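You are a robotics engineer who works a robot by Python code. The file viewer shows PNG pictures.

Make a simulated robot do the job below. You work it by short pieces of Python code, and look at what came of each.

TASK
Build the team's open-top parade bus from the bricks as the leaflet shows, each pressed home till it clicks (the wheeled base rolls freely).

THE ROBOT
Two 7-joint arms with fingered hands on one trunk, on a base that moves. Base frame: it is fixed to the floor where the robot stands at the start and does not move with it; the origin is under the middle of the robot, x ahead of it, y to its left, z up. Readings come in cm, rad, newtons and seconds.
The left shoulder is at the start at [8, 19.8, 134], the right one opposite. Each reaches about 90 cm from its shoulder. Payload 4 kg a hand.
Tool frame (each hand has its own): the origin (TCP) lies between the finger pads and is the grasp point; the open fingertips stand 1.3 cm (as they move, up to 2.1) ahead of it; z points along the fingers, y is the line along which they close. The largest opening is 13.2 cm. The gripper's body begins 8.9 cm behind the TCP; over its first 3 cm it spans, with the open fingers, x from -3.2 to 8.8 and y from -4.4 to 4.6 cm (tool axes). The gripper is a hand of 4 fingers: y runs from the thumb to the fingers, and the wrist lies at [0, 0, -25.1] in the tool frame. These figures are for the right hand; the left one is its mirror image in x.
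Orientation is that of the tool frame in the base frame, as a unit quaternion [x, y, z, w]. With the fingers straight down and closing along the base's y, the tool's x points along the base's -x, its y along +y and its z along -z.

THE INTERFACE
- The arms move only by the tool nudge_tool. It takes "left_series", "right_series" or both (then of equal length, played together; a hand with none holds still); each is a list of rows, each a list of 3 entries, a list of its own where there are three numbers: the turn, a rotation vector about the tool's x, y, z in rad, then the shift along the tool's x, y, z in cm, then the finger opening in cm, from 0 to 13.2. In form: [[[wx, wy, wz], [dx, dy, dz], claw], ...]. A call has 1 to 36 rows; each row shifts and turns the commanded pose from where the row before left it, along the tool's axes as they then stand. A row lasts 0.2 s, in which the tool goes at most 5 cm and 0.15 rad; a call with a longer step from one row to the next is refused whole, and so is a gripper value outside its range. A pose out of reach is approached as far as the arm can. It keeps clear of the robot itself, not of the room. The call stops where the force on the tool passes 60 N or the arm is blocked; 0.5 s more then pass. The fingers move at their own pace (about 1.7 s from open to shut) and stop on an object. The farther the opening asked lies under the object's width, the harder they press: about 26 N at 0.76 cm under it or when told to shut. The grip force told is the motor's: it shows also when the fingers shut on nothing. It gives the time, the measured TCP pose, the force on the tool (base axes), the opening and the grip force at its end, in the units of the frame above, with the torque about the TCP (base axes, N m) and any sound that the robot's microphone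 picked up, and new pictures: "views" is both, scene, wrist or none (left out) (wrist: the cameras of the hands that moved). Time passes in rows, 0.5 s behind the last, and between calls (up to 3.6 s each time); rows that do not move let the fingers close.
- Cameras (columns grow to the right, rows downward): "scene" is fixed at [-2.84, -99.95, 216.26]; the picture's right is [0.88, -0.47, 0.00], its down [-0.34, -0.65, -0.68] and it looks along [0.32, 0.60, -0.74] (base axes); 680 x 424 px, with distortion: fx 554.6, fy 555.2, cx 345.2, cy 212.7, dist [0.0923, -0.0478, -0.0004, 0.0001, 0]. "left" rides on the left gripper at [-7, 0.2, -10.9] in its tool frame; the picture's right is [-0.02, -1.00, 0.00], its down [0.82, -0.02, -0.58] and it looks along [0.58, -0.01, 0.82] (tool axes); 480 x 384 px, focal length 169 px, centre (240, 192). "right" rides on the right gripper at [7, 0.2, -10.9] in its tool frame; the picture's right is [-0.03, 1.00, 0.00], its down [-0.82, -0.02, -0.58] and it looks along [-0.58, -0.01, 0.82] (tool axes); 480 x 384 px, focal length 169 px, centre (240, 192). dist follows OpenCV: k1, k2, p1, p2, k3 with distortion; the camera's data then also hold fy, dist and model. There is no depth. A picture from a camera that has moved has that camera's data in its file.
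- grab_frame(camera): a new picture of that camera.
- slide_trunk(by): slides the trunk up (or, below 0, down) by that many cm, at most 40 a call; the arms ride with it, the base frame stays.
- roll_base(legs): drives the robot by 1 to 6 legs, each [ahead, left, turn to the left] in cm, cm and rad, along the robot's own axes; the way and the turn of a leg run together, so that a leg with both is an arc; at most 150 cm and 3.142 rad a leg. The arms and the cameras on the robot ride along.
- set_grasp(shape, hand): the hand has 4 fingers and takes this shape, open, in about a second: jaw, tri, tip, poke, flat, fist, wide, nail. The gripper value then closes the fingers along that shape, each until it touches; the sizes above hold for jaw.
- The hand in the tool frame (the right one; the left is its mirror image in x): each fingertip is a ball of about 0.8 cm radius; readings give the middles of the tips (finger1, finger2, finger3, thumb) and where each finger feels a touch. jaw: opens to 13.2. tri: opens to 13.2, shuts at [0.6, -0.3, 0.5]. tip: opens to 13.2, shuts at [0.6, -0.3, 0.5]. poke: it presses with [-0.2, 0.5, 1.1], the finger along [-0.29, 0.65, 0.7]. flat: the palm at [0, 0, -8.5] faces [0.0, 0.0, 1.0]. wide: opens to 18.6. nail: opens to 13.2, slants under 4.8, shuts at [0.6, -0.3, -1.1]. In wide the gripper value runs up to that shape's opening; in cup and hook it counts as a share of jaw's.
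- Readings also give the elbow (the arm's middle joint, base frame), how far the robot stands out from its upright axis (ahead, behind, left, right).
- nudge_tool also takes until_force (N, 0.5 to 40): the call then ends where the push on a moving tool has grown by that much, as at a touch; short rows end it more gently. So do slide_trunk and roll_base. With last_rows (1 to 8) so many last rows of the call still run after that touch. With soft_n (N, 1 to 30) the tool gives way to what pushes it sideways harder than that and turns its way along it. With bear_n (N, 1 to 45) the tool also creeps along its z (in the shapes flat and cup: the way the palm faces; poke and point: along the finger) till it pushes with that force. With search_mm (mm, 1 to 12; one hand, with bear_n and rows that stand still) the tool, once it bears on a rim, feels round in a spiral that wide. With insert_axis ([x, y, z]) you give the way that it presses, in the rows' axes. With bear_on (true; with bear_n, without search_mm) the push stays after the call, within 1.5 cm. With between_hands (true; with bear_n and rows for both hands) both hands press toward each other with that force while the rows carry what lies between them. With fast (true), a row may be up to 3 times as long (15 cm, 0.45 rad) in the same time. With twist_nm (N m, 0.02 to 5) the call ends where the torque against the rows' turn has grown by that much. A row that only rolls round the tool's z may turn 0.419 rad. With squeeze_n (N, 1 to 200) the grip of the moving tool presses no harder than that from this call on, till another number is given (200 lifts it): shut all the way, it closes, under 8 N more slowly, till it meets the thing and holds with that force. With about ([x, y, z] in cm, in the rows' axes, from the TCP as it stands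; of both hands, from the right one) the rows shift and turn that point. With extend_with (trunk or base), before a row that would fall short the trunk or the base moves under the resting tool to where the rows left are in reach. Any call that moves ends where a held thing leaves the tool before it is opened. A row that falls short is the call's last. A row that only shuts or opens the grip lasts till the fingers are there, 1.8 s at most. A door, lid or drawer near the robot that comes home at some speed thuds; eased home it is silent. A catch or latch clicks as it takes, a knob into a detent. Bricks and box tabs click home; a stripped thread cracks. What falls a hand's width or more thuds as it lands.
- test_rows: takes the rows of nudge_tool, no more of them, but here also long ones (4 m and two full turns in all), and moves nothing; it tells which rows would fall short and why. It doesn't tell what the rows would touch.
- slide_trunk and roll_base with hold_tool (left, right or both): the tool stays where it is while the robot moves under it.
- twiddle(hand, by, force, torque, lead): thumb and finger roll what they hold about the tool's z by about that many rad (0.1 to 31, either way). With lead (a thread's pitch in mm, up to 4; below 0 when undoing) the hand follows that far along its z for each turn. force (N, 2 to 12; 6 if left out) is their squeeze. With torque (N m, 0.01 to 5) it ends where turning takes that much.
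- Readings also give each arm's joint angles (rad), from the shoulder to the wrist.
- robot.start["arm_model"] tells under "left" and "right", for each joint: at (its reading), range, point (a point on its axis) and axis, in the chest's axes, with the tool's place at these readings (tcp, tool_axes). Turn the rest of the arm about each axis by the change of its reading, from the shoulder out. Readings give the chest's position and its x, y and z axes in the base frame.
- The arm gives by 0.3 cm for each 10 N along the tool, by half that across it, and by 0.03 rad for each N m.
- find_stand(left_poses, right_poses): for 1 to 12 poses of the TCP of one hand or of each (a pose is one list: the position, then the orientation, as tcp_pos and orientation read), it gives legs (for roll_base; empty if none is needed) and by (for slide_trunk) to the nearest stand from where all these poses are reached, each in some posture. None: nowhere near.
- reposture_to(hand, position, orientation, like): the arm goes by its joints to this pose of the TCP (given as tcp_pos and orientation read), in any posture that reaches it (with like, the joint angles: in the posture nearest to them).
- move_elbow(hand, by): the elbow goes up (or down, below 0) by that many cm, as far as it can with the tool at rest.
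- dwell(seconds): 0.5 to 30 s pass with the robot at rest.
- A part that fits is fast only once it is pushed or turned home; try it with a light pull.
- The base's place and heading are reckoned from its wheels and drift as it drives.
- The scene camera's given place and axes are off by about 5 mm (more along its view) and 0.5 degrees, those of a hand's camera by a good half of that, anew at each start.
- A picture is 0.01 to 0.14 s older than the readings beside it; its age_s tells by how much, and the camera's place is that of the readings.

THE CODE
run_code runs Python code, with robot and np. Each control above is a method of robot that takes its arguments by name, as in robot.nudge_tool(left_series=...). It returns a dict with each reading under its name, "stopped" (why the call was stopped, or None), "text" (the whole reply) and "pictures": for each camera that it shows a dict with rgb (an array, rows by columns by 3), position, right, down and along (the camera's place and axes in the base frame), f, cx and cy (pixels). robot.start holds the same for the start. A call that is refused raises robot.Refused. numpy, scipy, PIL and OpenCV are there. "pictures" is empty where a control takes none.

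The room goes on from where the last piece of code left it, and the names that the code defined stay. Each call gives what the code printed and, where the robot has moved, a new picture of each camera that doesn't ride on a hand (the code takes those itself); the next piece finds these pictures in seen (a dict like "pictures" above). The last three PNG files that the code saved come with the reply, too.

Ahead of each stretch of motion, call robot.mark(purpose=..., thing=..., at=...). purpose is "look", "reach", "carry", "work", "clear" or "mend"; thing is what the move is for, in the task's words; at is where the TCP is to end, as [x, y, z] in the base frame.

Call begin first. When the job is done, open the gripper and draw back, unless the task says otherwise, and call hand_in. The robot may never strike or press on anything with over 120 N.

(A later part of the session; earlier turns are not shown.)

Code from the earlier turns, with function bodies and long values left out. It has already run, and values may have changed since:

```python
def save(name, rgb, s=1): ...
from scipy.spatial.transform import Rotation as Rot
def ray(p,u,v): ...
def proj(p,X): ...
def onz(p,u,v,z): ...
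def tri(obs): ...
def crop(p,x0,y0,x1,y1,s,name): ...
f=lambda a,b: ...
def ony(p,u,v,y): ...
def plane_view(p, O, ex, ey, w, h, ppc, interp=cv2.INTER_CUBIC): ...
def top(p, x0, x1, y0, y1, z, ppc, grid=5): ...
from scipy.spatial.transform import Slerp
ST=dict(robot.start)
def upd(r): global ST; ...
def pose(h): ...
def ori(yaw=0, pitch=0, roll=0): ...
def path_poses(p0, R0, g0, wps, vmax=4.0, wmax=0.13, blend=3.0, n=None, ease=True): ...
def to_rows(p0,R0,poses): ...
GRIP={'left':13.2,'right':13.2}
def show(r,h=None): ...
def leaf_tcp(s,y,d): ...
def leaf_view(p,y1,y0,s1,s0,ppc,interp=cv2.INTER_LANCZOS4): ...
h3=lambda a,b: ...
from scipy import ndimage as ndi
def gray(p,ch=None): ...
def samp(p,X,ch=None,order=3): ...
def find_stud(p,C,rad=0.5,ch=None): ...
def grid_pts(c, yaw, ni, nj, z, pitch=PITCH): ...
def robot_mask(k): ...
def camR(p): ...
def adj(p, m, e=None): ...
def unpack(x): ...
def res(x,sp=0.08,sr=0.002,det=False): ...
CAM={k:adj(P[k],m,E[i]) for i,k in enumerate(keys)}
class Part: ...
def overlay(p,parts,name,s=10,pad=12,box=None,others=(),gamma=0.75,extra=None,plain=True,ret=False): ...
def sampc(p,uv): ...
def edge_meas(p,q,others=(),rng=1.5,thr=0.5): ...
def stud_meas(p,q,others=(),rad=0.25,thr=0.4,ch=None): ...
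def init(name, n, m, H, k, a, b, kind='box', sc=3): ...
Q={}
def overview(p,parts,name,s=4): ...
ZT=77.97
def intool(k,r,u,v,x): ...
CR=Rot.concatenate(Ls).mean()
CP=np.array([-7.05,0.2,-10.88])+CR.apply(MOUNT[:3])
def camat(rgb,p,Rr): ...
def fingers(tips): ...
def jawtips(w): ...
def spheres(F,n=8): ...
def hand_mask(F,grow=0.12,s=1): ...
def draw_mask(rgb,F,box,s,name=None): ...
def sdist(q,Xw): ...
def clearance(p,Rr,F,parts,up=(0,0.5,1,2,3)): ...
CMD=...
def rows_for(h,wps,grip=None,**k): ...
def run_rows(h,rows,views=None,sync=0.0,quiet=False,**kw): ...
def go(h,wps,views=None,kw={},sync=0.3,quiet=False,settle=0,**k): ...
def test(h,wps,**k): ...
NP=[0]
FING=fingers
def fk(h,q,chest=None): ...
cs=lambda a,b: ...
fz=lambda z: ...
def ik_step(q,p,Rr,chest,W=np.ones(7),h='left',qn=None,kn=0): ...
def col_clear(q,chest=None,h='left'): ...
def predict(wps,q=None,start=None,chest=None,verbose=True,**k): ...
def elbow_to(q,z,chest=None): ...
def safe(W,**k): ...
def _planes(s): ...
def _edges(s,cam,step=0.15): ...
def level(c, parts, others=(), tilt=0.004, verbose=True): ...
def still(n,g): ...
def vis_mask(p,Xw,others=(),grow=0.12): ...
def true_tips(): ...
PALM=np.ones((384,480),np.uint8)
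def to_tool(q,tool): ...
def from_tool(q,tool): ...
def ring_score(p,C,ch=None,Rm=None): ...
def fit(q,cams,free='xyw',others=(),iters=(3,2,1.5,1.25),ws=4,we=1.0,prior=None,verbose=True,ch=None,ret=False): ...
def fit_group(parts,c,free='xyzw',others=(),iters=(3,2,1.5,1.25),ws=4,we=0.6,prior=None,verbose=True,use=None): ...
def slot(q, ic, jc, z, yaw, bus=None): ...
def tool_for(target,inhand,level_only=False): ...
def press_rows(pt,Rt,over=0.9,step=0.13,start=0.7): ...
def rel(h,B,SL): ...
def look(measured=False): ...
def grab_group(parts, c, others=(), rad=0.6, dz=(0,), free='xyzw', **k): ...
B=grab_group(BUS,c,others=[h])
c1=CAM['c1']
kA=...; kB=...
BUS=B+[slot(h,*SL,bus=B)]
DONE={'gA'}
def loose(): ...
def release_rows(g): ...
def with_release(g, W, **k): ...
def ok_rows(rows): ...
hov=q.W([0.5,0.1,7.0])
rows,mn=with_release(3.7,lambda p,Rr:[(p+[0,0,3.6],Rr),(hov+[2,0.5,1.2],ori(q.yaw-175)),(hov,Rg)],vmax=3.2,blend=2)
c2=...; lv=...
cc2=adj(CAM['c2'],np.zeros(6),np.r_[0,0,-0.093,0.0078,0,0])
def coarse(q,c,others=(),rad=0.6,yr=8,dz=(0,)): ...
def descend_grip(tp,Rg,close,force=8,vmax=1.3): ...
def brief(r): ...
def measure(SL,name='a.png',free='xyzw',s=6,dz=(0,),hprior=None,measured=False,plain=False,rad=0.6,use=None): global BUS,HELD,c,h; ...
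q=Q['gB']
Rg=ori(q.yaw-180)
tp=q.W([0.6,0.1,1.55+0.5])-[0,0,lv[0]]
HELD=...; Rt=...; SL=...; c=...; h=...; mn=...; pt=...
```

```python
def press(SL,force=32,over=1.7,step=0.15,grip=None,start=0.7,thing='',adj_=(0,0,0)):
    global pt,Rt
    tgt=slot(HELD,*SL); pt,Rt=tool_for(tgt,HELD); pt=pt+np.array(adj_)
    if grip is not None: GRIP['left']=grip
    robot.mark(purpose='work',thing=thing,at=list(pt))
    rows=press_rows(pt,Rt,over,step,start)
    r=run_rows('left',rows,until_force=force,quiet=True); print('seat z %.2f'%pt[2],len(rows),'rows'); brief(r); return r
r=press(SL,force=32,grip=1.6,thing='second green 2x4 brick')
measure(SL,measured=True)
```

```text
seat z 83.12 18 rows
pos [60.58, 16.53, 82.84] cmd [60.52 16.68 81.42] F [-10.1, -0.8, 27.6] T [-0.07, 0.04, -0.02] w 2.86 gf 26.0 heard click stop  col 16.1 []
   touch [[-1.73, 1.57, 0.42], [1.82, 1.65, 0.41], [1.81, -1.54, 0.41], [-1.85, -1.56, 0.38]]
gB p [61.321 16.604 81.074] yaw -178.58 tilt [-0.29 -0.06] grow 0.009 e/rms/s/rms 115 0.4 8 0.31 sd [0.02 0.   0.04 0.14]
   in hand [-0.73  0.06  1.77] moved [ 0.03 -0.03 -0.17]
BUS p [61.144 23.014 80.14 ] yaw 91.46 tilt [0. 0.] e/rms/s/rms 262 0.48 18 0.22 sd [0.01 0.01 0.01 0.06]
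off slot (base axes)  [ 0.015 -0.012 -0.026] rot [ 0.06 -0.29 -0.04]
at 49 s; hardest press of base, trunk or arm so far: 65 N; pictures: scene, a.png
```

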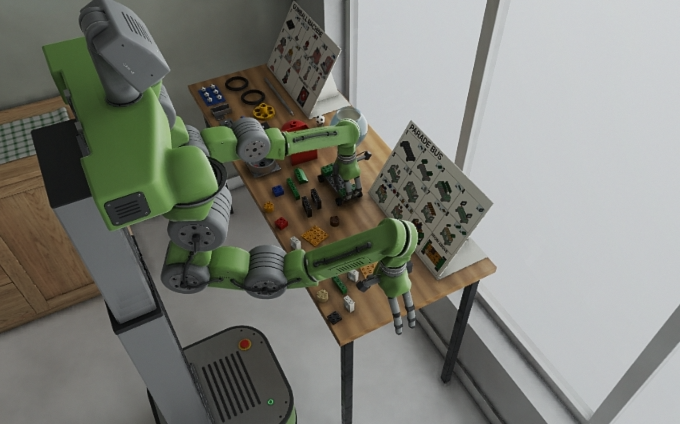

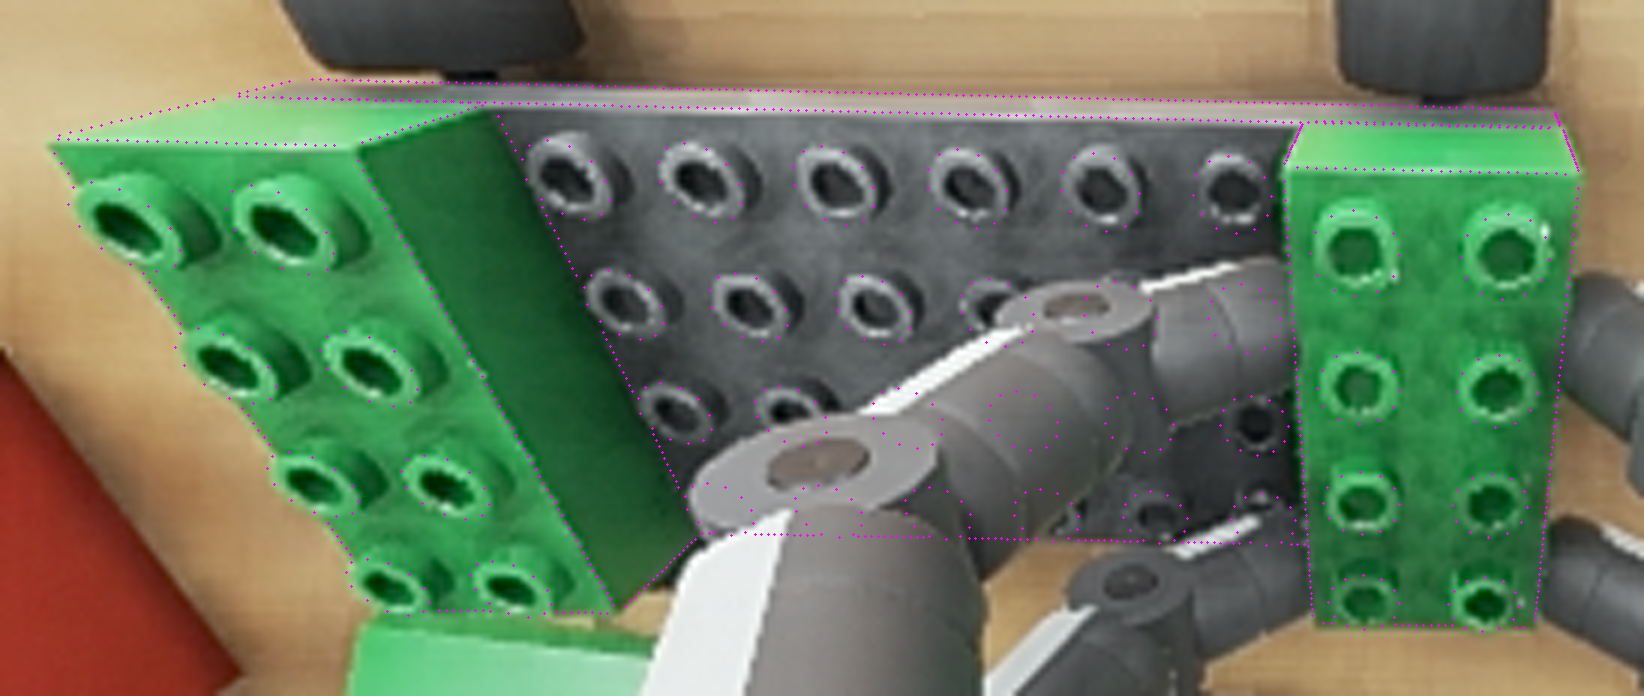

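```python
def commit(SL):
    global BUS
    BUS=BUS+[slot(HELD,*SL)]; DONE.add(HELD.name)
def let_go(g,thing):
    robot.mark(purpose='clear',thing=thing,at=list(pose('left')[0]))
    r=run_rows('left',release_rows(g),quiet=True); brief(r); return r
def travel(W,purpose,thing,at,minclear=1.0,settle=1,**k):
    k.setdefault('vmax',3.2);k.setdefault('blend',1.8)
    kk={a:b for a,b in k.items() if a in('vmax','wmax','blend','n')}; q,mn=predict(W,**kk)
    rows=rows_for('left',W,**k); t=robot.test_rows(left_series=rows[:36])['text']
    if not t.startswith('every row') or mn<minclear: print('NOT MOVED',t[:700]); raise RuntimeError('path not safe')
    robot.mark(purpose=purpose,thing=thing,at=[float(x) for x in at])
    r=go('left',W,**k,settle=settle,quiet=True); brief(r)
    if r['stopped']: raise RuntimeError(r['stopped'])
    return r
def survey(nm,near,name='a.png',s=5):
    global c,c2,lv
    c=look(); ps={k:coarse(Q[k],c,[o for o in loose() if o.name!=k],rad=0.4,yr=4) for k in [nm]+near}
    lv=level(c,list(ps.values()),others=loose()); c2=adj(c,np.zeros(6),np.r_[0,0,lv,0])
    for k,q in ps.items():
        f_=fit(q,[c2],'xyw',others=[o for o in loose() if o.name!=k],iters=(2.5,2,1.5,1.25),verbose=k==nm)
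        if f_.sd[:2].max()<0.025 and f_.sd[2]<0.02 or k==nm:
            print('  ',k,'shift',(f_.p-Q[k].p)[:2].round(2),'%.1f'%(f_.yaw-Q[k].yaw),end=';'); Q[k]=f_
    print(); overlay(c2,[Q[k] for k in ps],name,s=s,plain=False)
commit(SL)
q=Q['l6A']; Rg=ori(q.yaw-180)
print(clearance(q.W([0,0,1.45+0.5]),Rg,fingers(jawtips(2.3)),loose()))
let_go(3.7,'second green 2x4 brick')
p,Rr=CMD['left']; hov=q.W([0,0,6.3])
travel([(p+[0,0,3.8],Rr),(hov+[2,-1.5,1.8],ori(q.yaw-172)),(hov,Rg)],'reach','green 1x6 brick',q.p+[0,0,2],grip=(2.3,3))
survey('l6A',['slope','blue','kA','kB'])
```

```text
{'slope': -0.29, 'blue': -0.16, 'l6A': 0.35, 'kA': 2.61}
pos [60.49, 16.66, 82.96] cmd [60.52 16.68 82.79] F [0.6, -0.8, 2.2] T [0.0, 0.01, -0.02] w 3.53 gf 0.2 heard None stop  col 15.6 []
   touch [[-1.67, 2.13, 1.05], [1.66, 2.22, 1.34], None, None]
q [ 0.26 -0.37  1.23  0.82  0.7  -2.07  0.32] min column clearance 5.6 err 0.000 max dq 0.14
pos [46.24, 30.05, 84.2] cmd [46.28 29.95 84.25] F [-1.1, 0.8, 0.7] T [-0.03, 0.03, 0.02] w 2.28 gf 0.1 heard None stop  col 5.3 []
level dz -0.096 tilt [0.0048 0.0021] sd [0.0405 0.0031 0.0049] studs 9 rms 0.14
l6A p [46.406 29.7   77.97 ] yaw 85.30 tilt [0. 0.] grow -0.011 e/rms/s/rms 162 0.22 6 0.35 sd [0.01 0.01 0.14]
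   l6A shift [ 0.11 -0.21] 2.0;   slope shift [ 0.03 -0.13] 0.3;   kA shift [-0.13 -0.16] 0.0;
at 54 s; hardest press of base, trunk or arm so far: 65 N; pictures: scene, a.png
```

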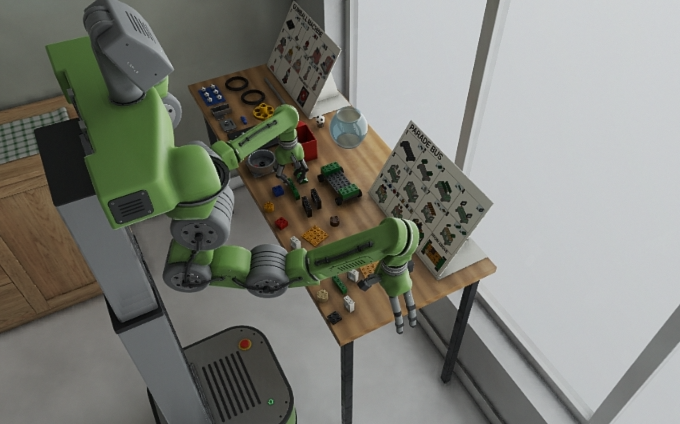

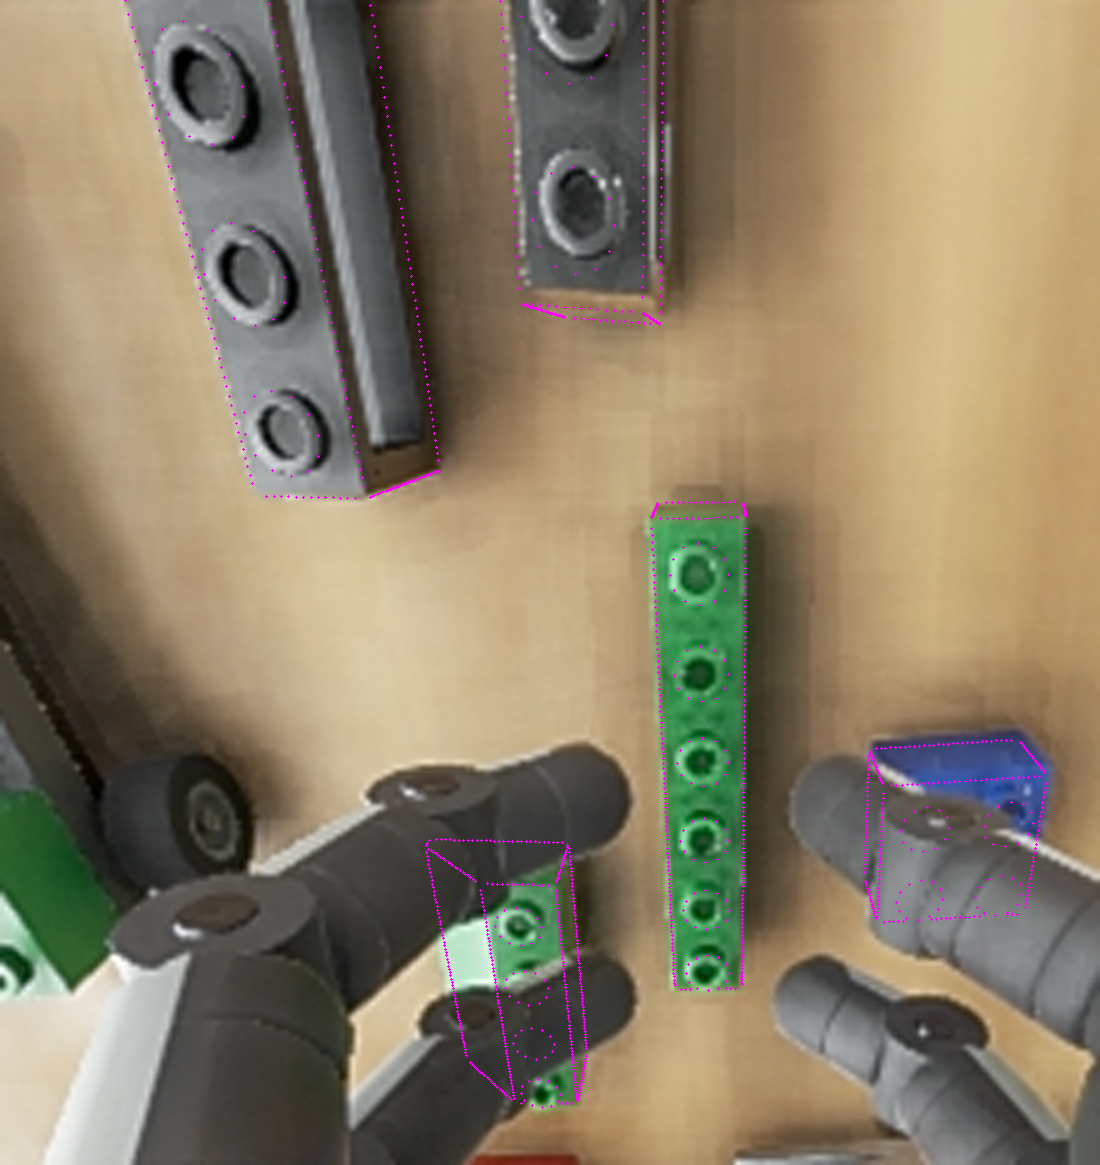

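```python
q=Q['l6A']; Rg=ori(q.yaw-180); print(ST['left_fingertips'])
for off in [0,-0.6,-1.0,-1.3,-1.6,-2]:
    for hh in [1.45,1.6]:
        print(off,hh,clearance(q.W([off,0,hh+0.55]),Rg,fingers(ST['left_fingertips']),loose()))
```

```text
[[-1.78, 1.9, 0.49], [1.82, 2.04, 0.44], [1.75, -1.92, 0.46], [-1.75, -1.91, 0.47]]
0 1.45 {'slope': -0.26, 'blue': 0.07, 'l6A': 0.3, 'kA': 2.68}
0 1.6 {'slope': -0.15, 'blue': 0.18, 'l6A': 0.3, 'kA': 2.69}
-0.6 1.45 {'blue': 0.03, 'slope': 0.12, 'l6A': 0.3, 'kA': 2.09}
-0.6 1.6 {'blue': 0.14, 'slope': 0.19, 'l6A': 0.3, 'kA': 2.11}
-1.0 1.45 {'blue': -0.05, 'l6A': 0.3, 'slope': 0.47, 'kA': 1.71}
-1.0 1.6 {'blue': 0.05, 'l6A': 0.3, 'slope': 0.53, 'kA': 1.73}
-1.3 1.45 {'blue': -0.05, 'l6A': 0.3, 'slope': 0.75, 'kA': 1.42}
-1.3 1.6 {'blue': 0.05, 'l6A': 0.3, 'slope': 0.79, 'kA': 1.45}
-1.6 1.45 {'blue': -0.0, 'l6A': 0.3, 'slope': 1.04, 'kA': 1.14}
-1.6 1.6 {'blue': 0.11, 'l6A': 0.3, 'slope': 1.07, 'kA': 1.17}
-2 1.45 {'blue': -0.0, 'l6A': 0.3, 'kA': 0.78, 'slope': 1.42}
-2 1.6 {'blue': 0.11, 'l6A': 0.3, 'kA': 0.81, 'slope': 1.45}
at 54 s; hardest press of base, trunk or arm so far: 65 N; pictures: none, as the robot has not moved
```

```python
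def grip_measure(nm,free='xyzw',prior=None):
    global c,h,HELD
    c=look(); q=Q[nm].copy(); q.p=q.p-[0,0,lv[0]]
    h=fit(coarse(q,c,rad=0.3,yr=4),[c],free,prior=prior); HELD=to_tool(h,c['tool']); print('   in hand',HELD.p.round(2),'expected z',to_tool(q,c['tool']).p[2].round(2)); DONE.add(nm)
tp=q.W([-0.7,0.03,1.55+0.52])-[0,0,lv[0]]
if descend_grip(tp,Rg,0.3):
    grip_measure('l6A')
    SL=(5,3.5,0,0); pt,Rt=tool_for(slot(HELD,*SL),HELD); p0,R0=CMD['left']; print(pt,Rt.as_euler('zyx',degrees=True))
    travel([(p0+[0,0,6],R0),(pt+[-5,1.5,4.3],Rt),(pt+[0,0,2.9],Rt)],'carry','green 1x6 brick',pt,vmax=3,blend=2)
    measure(SL,plain=True,s=5)
```

```text
pos [46.23, 28.99, 80.16] cmd [46.32 29.01 80.14] F [-0.3, 0.1, 0.3] T [-0.03, -0.01, -0.03] w 1.25 gf 26.0 heard None stop  col 5.7 []
   touch [[-1.82, 0.83, 0.4], [1.81, 0.86, 0.4], [1.83, -0.61, 0.41], [-1.84, -0.69, 0.37]]
l6A p [46.475 29.679 78.006] yaw 85.46 tilt [0. 0.] grow -0.001 e/rms/s/rms 121 0.34 6 0.3 sd [0.01 0.02 0.03 0.12]
   in hand [0.68 0.1  2.13] expected z 2.07
[63.457523   22.38813841 83.22998194] [-91.29571724   0.         180.        ]
q [ 0.05  0.52  0.7   0.3   0.58 -1.84  0.55] min column clearance 5.2 err 0.000 max dq 0.15
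pos [63.42, 22.67, 86.14] cmd [63.45 22.47 86.13] F [0.2, -0.4, 0.1] T [-0.02, 0.03, 0.01] w 1.25 gf 26.2 heard None stop  col 18.7 []
   touch [[-1.8, 0.91, 0.42], [1.82, 0.8, 0.39], [1.81, -0.69, 0.35], [-1.77, -0.78, 0.41]]
l6A p [63.523 23.17  83.99 ] yaw 91.80 tilt [0. 0.] grow 0.007 e/rms/s/rms 104 0.27 5 0.39 sd [0.01 0.02 0.02 0.13]
   in hand [0.7  0.09 2.14] moved [ 0.01 -0.01  0.01]
BUS p [61.274 23.161 80.175] yaw 91.40 tilt [0. 0.] e/rms/s/rms 171 0.43 15 0.21 sd [0.01 0.01 0.02 0.08]
off slot (base axes)  [-0.15  -0.05   2.855] rot [-0.   0.   0.4]
at 60 s; hardest press of base, trunk or arm so far: 65 N; pictures: scene, a.png
```

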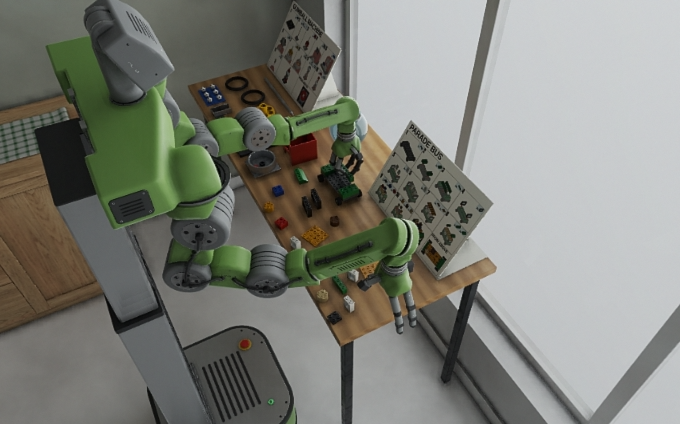

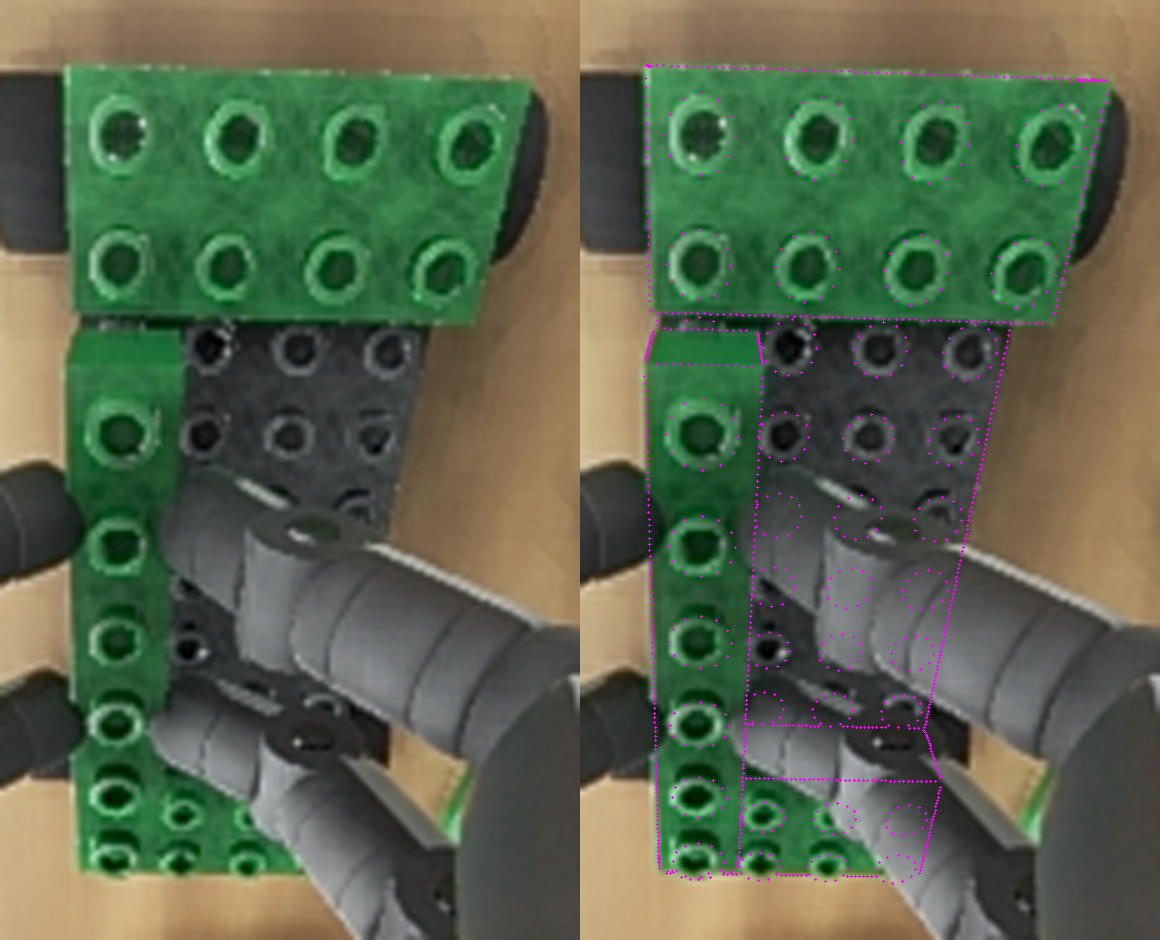

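```python
h6=fit(h,[c],'xyzuvw'); rel(h6,BUS,SL)
h6=fit(h,[c],'xyzuvw',ws=0); rel(h6,BUS,SL)
h6=fit(h,[c],'xyzuvw',prior=[1,1,0.1,0.02,0.03,1]); rel(h6,BUS,SL)
X,U,w=stud_meas(c,h6); print((U-proj(c,h6.W(X))).round(2),w.round(2))
overlay(c,[h6],'a.png',s=11)
B6=fit_group(BUS,c,'xyzuvw',others=[h])
```

```text
l6A p [63.264 23.089 84.086] yaw 91.74 tilt [7.72 0.95] grow 0.016 e/rms/s/rms 130 0.39 5 0.14 sd [0.02 0.05 0.05 0.46 0.54 0.11]
off slot (base axes)  [-0.41  -0.13   2.951] rot [-0.93  7.75  0.29]
l6A p [63.386 23.053 84.157] yaw 92.02 tilt [3.38 1.15] grow 0.014 e/rms/s/rms 136 0.43 0 0 sd [0.02 0.08 0.14 0.79 0.6  0.12]
off slot (base axes)  [-0.287 -0.167  3.023] rot [-1.13  3.39  0.59]
l6A p [63.298 23.096 84.075] yaw 91.70 tilt [6.68 0.82] grow 0.015 e/rms/s/rms 135 0.47 6 0.13 sd [0.02 0.04 0.04 0.39 0.6  0.11]
off slot (base axes)  [-0.375 -0.123  2.94 ] rot [-0.8   6.7   0.26]
[[ 0.13  0.07]
 [ 0.12  0.01]
 [-0.22  0.04]
 [-0.1  -0.08]
 [-0.27 -0.01]
 [-0.1   0.14]] [0.98 0.97 0.97 0.99 0.99 0.95]
BUS p [61.266 23.151 80.18 ] yaw 91.41 tilt [0.2  0.17] e/rms/s/rms 173 0.4 15 0.2 sd [0.01 0.01 0.02 0.16 0.33 0.07]
at 60 s; hardest press of base, trunk or arm so far: 65 N; pictures: a.png
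```

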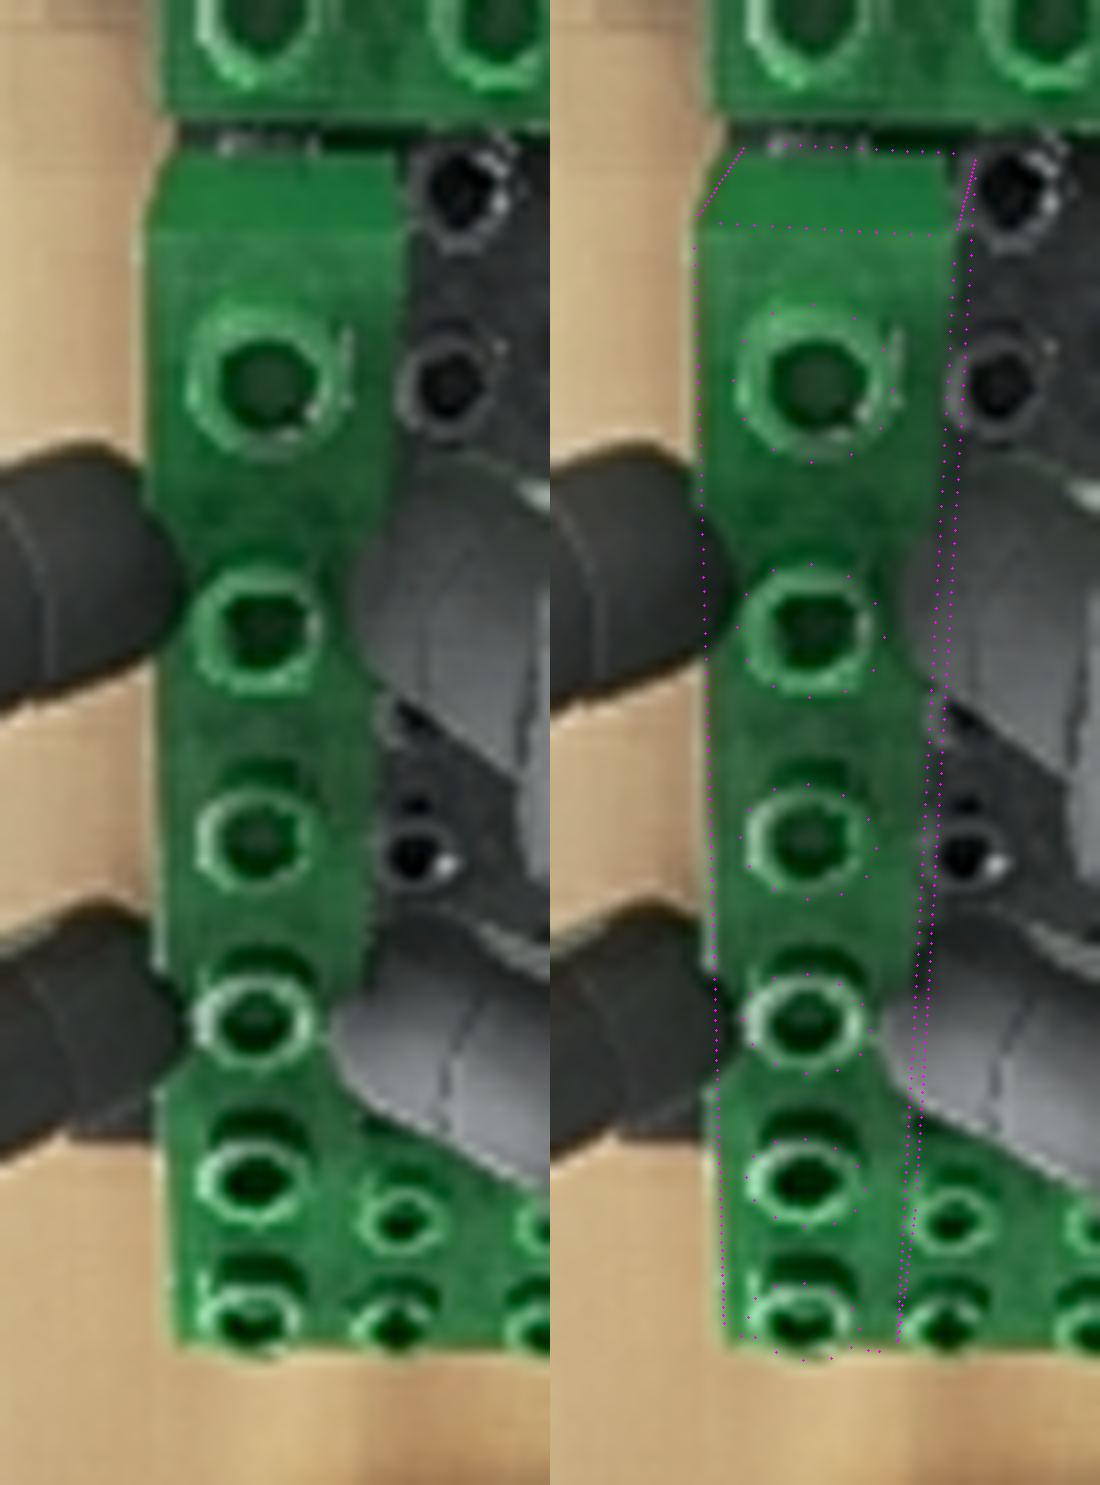

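```python
GAM=[0.5]; CW=[1.0]
def sampc(p,uv):
    k=('spc',GAM[0],CW[0])
    if k not in p:
        a=p['rgb'].astype(np.float32)+4; a=(a/128)**GAM[0]*11.3*0.5/GAM[0]
        Y=a@np.array([0.3,0.59,0.11]); a=np.concatenate([Y[...,None]*1.7,CW[0]*(a-Y[...,None])],-1)
        p[k]=[ndi.spline_filter(a[...,i],3) for i in range(4)]
    return np.stack([ndi.map_coordinates(g,[uv[...,1],uv[...,0]],order=3,prefilter=False,mode='nearest') for g in p[k]],-1)
tests=[(cc2,Q['blue']),(cc2,Q['slope']),(cc2,Part('l6',6,1,1.92,[46.217,29.868,ZT],83.28)),(cc2,Part('g',4,2,1.92,[35.487,33.295,ZT],98.9)),(c1,Q['p4']),(c1,Q['brown']),(c,h)]
for gm in [0.5,1.0,1.6,2.2]:
  for cw in [1.0,0.4]:
    GAM[0]=gm;CW[0]=cw; out=[]
    for cc,qq in tests:
        a=fit(qq,[cc],'xyw',we=0.01,verbose=False); X,U,N,w=edge_meas(cc,a,(),1.5); e=((proj(cc,a.W(X))-U)*N).sum(1)
        b=fit(a,[cc],'xyw',ws=0,verbose=False)
        out.append('%.2f/%.3f'%(np.average(np.minimum(np.abs(e),1),weights=w),np.linalg.norm(a.p-b.p)))
    print(gm,cw,out)
```

```text
0.5 1.0 ['0.28/0.024', '0.29/0.039', '0.30/0.023', '0.52/0.063', '0.41/0.023', '0.30/0.035', '0.67/0.077']
0.5 0.4 ['0.27/0.024', '0.30/0.040', '0.30/0.023', '0.53/0.064', '0.41/0.022', '0.29/0.035', '0.67/0.076']
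1.0 1.0 ['0.29/0.025', '0.29/0.032', '0.27/0.025', '0.49/0.061', '0.40/0.024', '0.30/0.031', '0.64/0.072']
1.0 0.4 ['0.28/0.025', '0.29/0.036', '0.27/0.025', '0.51/0.062', '0.40/0.024', '0.30/0.030', '0.64/0.076']
1.6 1.0 ['0.28/0.026', '0.31/0.029', '0.28/0.025', '0.48/0.061', '0.39/0.024', '0.29/0.041', '0.61/0.074']
1.6 0.4 ['0.30/0.027', '0.31/0.031', '0.28/0.026', '0.50/0.062', '0.39/0.024', '0.29/0.042', '0.62/0.076']
2.2 1.0 ['0.28/0.027', '0.32/0.029', '0.31/0.026', '0.49/0.062', '0.38/0.026', '0.29/0.030', '0.57/0.074']
2.2 0.4 ['0.31/0.028', '0.32/0.027', '0.31/0.027', '0.51/0.062', '0.38/0.026', '0.29/0.030', '0.59/0.076']
at 60 s; hardest press of base, trunk or arm so far: 65 N; pictures: none, as the robot has not moved
```

```python
for cc in [cc2,c]:
    a=cc['rgb'].astype(np.float32); Y=a@[0.299,0.587,0.114]; Cr=a[...,0]-Y; Cb=a[...,2]-Y
    for ax in (1,0):
        gy=np.abs(ndi.gaussian_filter(Y,1.0,order=(0,1) if ax else (1,0))); gc=np.hypot(*[ndi.gaussian_filter(C,1.0,order=(0,1) if ax else (1,0)) for C in (Cr,Cb)])
        v=[np.sum(gy[5:280,5:-5]*np.roll(gc,-s,ax)[5:280,5:-5]) for s in (-1,0,1)]
        print(ax,0.5*(v[0]-v[2])/(v[0]-2*v[1]+v[2]))
np.set_printoptions(linewidth=200)
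uv=proj(c,h.W(h.studs())); print(uv.round(2))
u0=int(uv[:,0].mean())
for v in [int(uv[0,1]),int(uv[0,1])-10,int(uv[2,1])]:
    print(v,u0-17); print(c['rgb'][v,u0-17:u0+18].T)
Yim=np.repeat((c['rgb']@[0.299,0.587,0.114])[...,None],3,2); Yim=np.clip(Yim*1.6,0,255).astype(np.uint8)
cy_=dict(c);cy_['rgb']=Yim
hs=fit(h,[c],'xyzw',we=0.01); overlay(cy_,[hs],'a.png',s=11,gamma=1)
```

```text
1 -0.023358956308866908
0 0.004005227902317061
1 0.008859838759139874
0 -0.00251893979561468
[[237.06 143.59]
 [236.84 165.94]
 [236.65 185.07]
 [236.48 201.64]
 [236.34 216.12]
 [236.21 228.89]]
143 219
[[179 176 172 166 162 158 154  65  23  17  11  58  39  35   0   1  10  14  16  16  10   4   2  56  40  33   9   9  12  22  57  53   9   4  13]
 [148 145 140 133 129 128 140  81  65  71  76 131 110  95  41  31  35  39  42  42  37  36  48 115  98  80  48  48  47  47  70  58  11   6  15]
 [104 102  98  92  90  90 101  40  24  29  27  76  56  49   8   8  16  20  21  21  16  11  13  71  54  45  19  19  20  28  61  55  10   4  13]]
133 219
[[175 172 168 163 156 149 139  60  38  36  34  26  25  24  30  29  28  26  22  25  26  27  28  23  22  23  27  27  25  30  27  18  23  23  22]
 [144 140 135 129 124 125 137  89  89  94  92  84  84  84  92  92  91  89  85  87  88  88  89  82  81  84  89  90  87  86  66  37  30  26  25]
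 [ 98  96  94  89  85  85  96  45  43  48  47  40  40  39  46  45  43  42  37  39  40  42  44  38  37  38  42  42  40  44  37  24  27  26  25]]
185 219
[[165 162 160 155 145 141 141 136  84  33  28  32 112  59  11   5  15  16  15   5   1  42  28  23  14  22  28  47  57  35   8   6   4  14  42]
 [135 132 129 123 114 110 113 126 101  70  72  78 161 105  46  30  37  38  39  35  44  98  84  71  55  61  63  72  70  40  11   9   7  17  45]
 [ 96  93  91  86  79  76  80  92  67  36  38  43 123  70  19  10  19  21  20  12  12  56  42  34  24  31  36  54  63  38  10   8   7  16  45]]
l6A p [63.582 23.173 83.989] yaw 91.49 tilt [0. 0.] grow -0.000 e/rms/s/rms 66 0.0 5 0.08 sd [0.01 0.02 0.03 0.16]
at 60 s; hardest press of base, trunk or arm so far: 65 N; pictures: a.png
```

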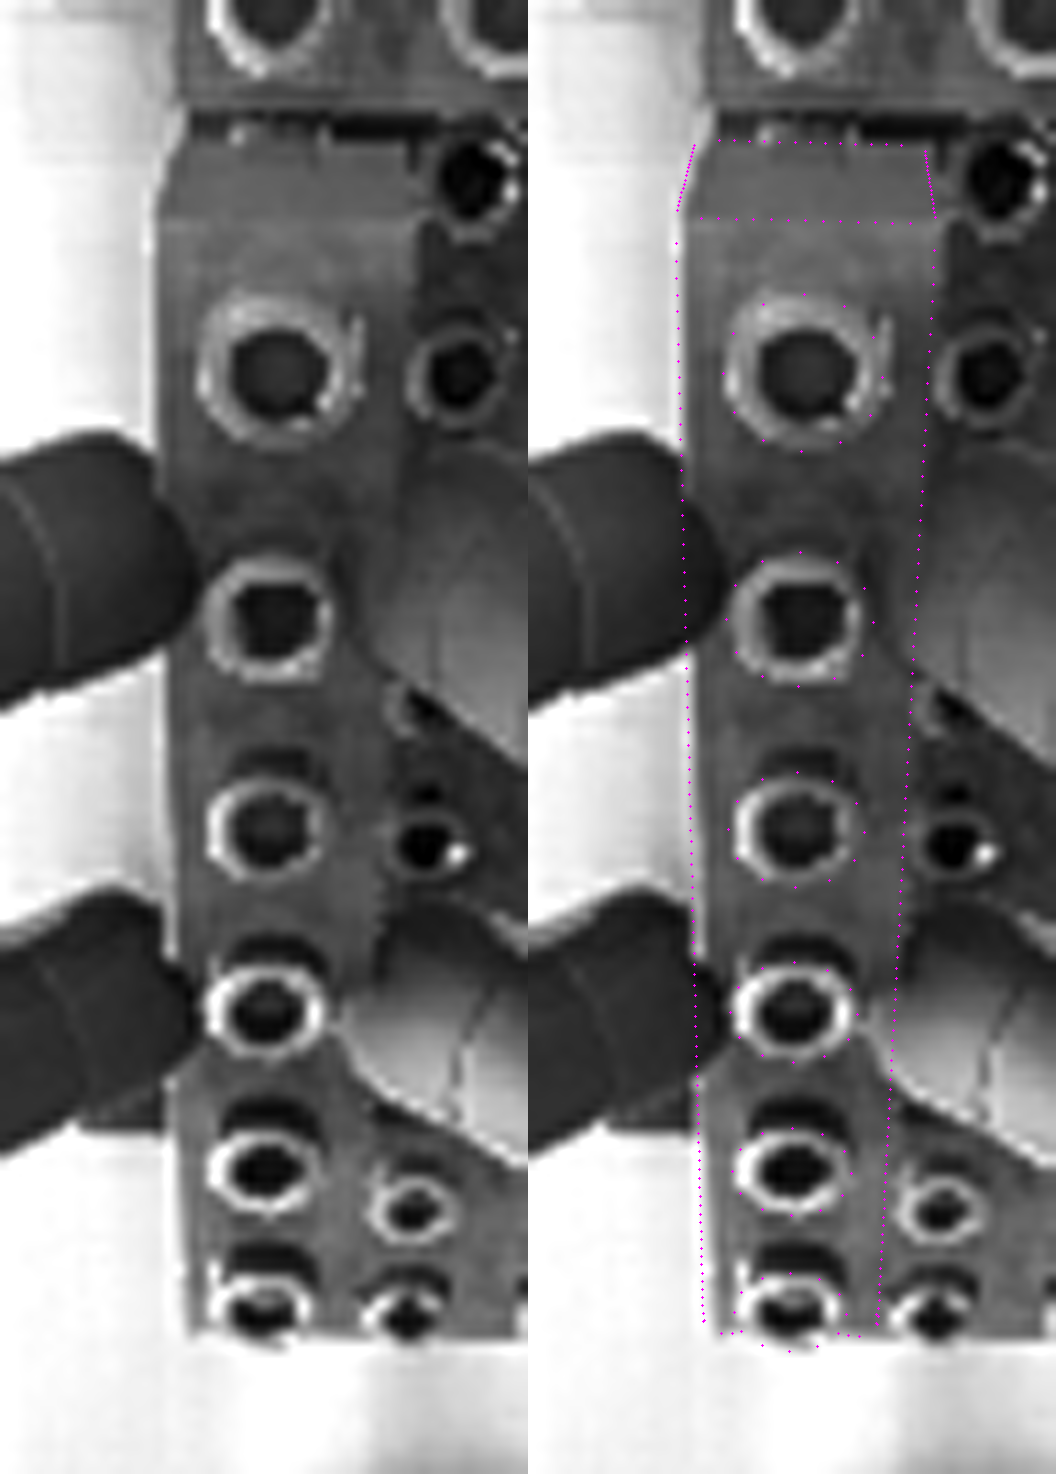

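```python
GAM[0]=1.0;CW[0]=1.0
WE=0.45
def measure(SL,name='a.png',free='xyzw',s=6,dz=(0,),hprior=None,measured=False,plain=False,rad=0.6,use=None,new=True,we=None):
    global BUS,HELD,c,h
    if new: c=look(measured)
    h=fit(from_tool(HELD,c['tool']),[c],free,prior=hprior,we=we or WE); old=HELD; HELD=to_tool(h,c['tool']); print('   in hand',HELD.p.round(2),'moved',(HELD.p-old.p).round(2))
    BUS=grab_group(BUS,c,others=[h],dz=dz,rad=rad,use=use,we=WE); rel(h,BUS,SL)
    if name: overlay(c,BUS+[h],name,s=s,plain=plain)
measure(SL,new=False,name=None)
def lower(SL,thing,force=5,to=0.0,step=0.3,first=0.25):
    global pt,Rt
    pt,Rt=tool_for(slot(HELD,*SL),HELD); p0,R0=CMD['left']
    robot.mark(purpose='carry',thing=thing,at=list(pt))
    sl=Slerp([0,1],Rot.concatenate([R0,Rt])); poses=[]
    for s_ in (0.6,1.0):
        p=p0+(pt-p0)*s_; p[2]=p0[2]-first*s_; poses.append((p,sl(s_),GRIP['left']))
    z=poses[-1][0][2]-pt[2]; n=int(np.ceil((z-to)/step))
    for zz in np.linspace(z,to,n+1)[1:]: poses.append((pt+[0,0,zz],Rt,GRIP['left']))
    r=run_rows('left',to_rows(p0,R0,poses),until_force=force,quiet=True); print('seat z %.2f'%pt[2]); brief(r); return r
r=lower(SL,'green 1x6 brick',to=0.15)
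measure(SL,measured=True,plain=True,s=5)
```

```text
l6A p [63.572 23.173 83.989] yaw 91.53 tilt [0. 0.] grow -0.007 e/rms/s/rms 103 0.18 5 0.1 sd [0.01 0.02 0.03 0.13]
   in hand [0.7  0.14 2.14] moved [0.   0.05 0.  ]
BUS p [61.275 23.157 80.163] yaw 91.38 tilt [0. 0.] e/rms/s/rms 170 0.41 18 0.19 sd [0.01 0.   0.02 0.06]
off slot (base axes)  [-0.102 -0.042  2.867] rot [-0.    0.    0.15]
seat z 83.27
pos [63.68, 22.36, 85.0] cmd [63.68 22.36 85.  ] F [0.1, 0.3, 1.9] T [-0.1, 0.0, -0.01] w 1.29 gf 26.4 heard None stop stopped in row 8 (left hand): the force on the tool changed by as much col 19.1 []
   touch [[-1.77, 0.8, 0.45], [1.79, 0.87, 0.45], [1.92, -0.69, 0.42], [-1.83, -0.72, 0.39]]
l6A p [63.788 23.082 82.835] yaw 90.81 tilt [-0.12  0.2 ] grow 0.008 e/rms/s/rms 106 0.18 5 0.14 sd [0.01 0.02 0.04 0.16]
   in hand [0.73 0.12 2.16] moved [ 0.03 -0.02  0.02]
BUS p [61.255 23.093 80.208] yaw 91.41 tilt [0. 0.] e/rms/s/rms 185 0.41 15 0.22 sd [0.01 0.01 0.01 0.05]
off slot (base axes)  [ 0.134 -0.069  1.667] rot [-0.2  -0.12 -0.59]
at 62 s; hardest press of base, trunk or arm so far: 65 N; pictures: scene, a.png
```

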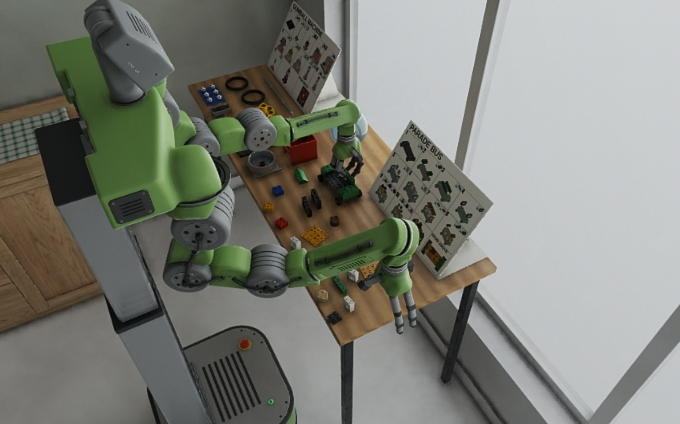

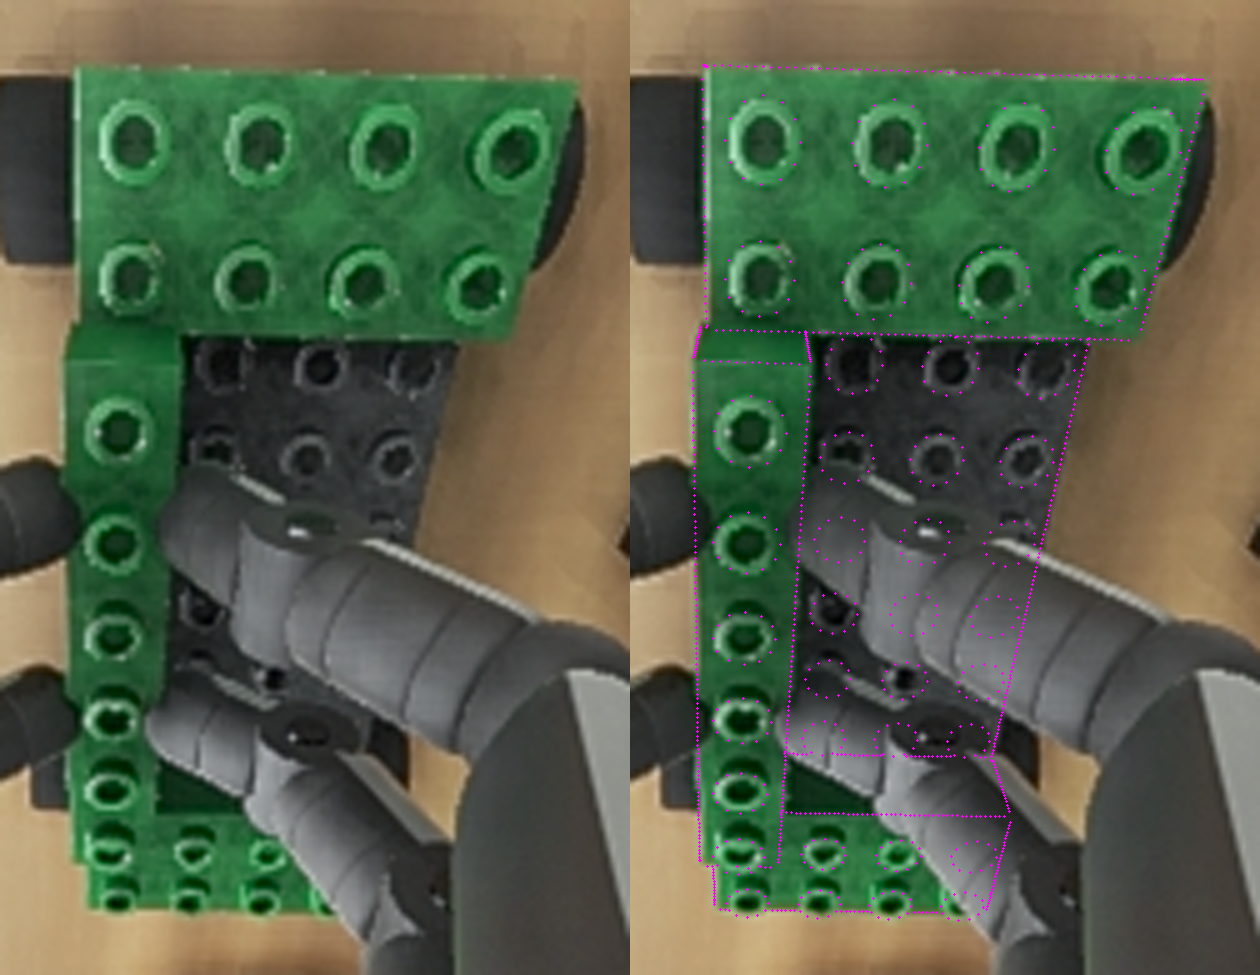

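```python
def rel_rows(SL,seq):
    # seq: (along bus +y, across +x, height over the seat, pitch about the bus's cross axis in deg)
    t0=slot(HELD,*SL); ey=BUS[0].R.apply([1,0,0]); ex=BUS[0].R.apply([0,-1,0]); poses=[]
    for dy,dx,z,ph in seq:
        t=t0.copy(); t.p=t0.p+dy*ey+dx*ex+[0,0,z]; t.R=Rot.from_rotvec(ex*np.radians(ph))*t0.R
        poses.append((*tool_for(t,HELD),GRIP['left']))
    return to_rows(*CMD['left'],poses)
seq=[(-0.08,0.08,1.87,-0.5),(-0.13,0,1.85,-1.5),(-0.15,0,1.72,-3),(-0.15,0,1.62,-4.2),(-0.05,0,1.62,-4.2),(0.05,0,1.62,-4.2),(0.12,0,1.62,-4.2),(0.15,0,1.62,-4.2),(0.15,0,1.5,-2.8),(0.15,0,1.38,-1.4),(0.15,0,1.25,0),(0.15,0,0.95,0),(0.15,0,0.7,0),(0.15,0,0.5,0),(0.15,0,0.3,0)]
pt,Rt=tool_for(slot(HELD,*SL),HELD)
robot.mark(purpose='mend',thing='green 1x6 brick',at=list(pt))
r=run_rows('left',rel_rows(SL,seq),until_force=5,quiet=True); brief(r); print(r['stopped'])
measure(SL,measured=bool(r['stopped']),plain=True,s=5)
```

```text
pos [63.54, 22.56, 83.59] cmd [63.55 22.57 83.63] F [-0.5, -0.5, 0.0] T [-0.01, 0.04, 0.03] w 1.29 gf 26.4 heard None stop  col 19.4 []
   touch [[-1.77, 0.8, 0.38], [1.79, 0.82, 0.38], [1.73, -0.78, 0.43], [-1.83, -0.75, 0.45]]
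None
l6A p [63.639 23.279 81.488] yaw 91.60 tilt [ 0. -0.] grow 0.010 e/rms/s/rms 111 0.17 6 0.2 sd [0.01 0.03 0.04 0.12]
   in hand [0.71 0.11 2.14] moved [-0.02 -0.01 -0.02]
BUS p [61.229 23.177 80.191] yaw 91.27 tilt [0. 0.] e/rms/s/rms 198 0.43 16 0.18 sd [0.01 0.01 0.01 0.04]
off slot (base axes)  [0.011 0.049 0.337] rot [0.   0.   0.33]
at 66 s; hardest press of base, trunk or arm so far: 65 N; pictures: scene, a.png
```

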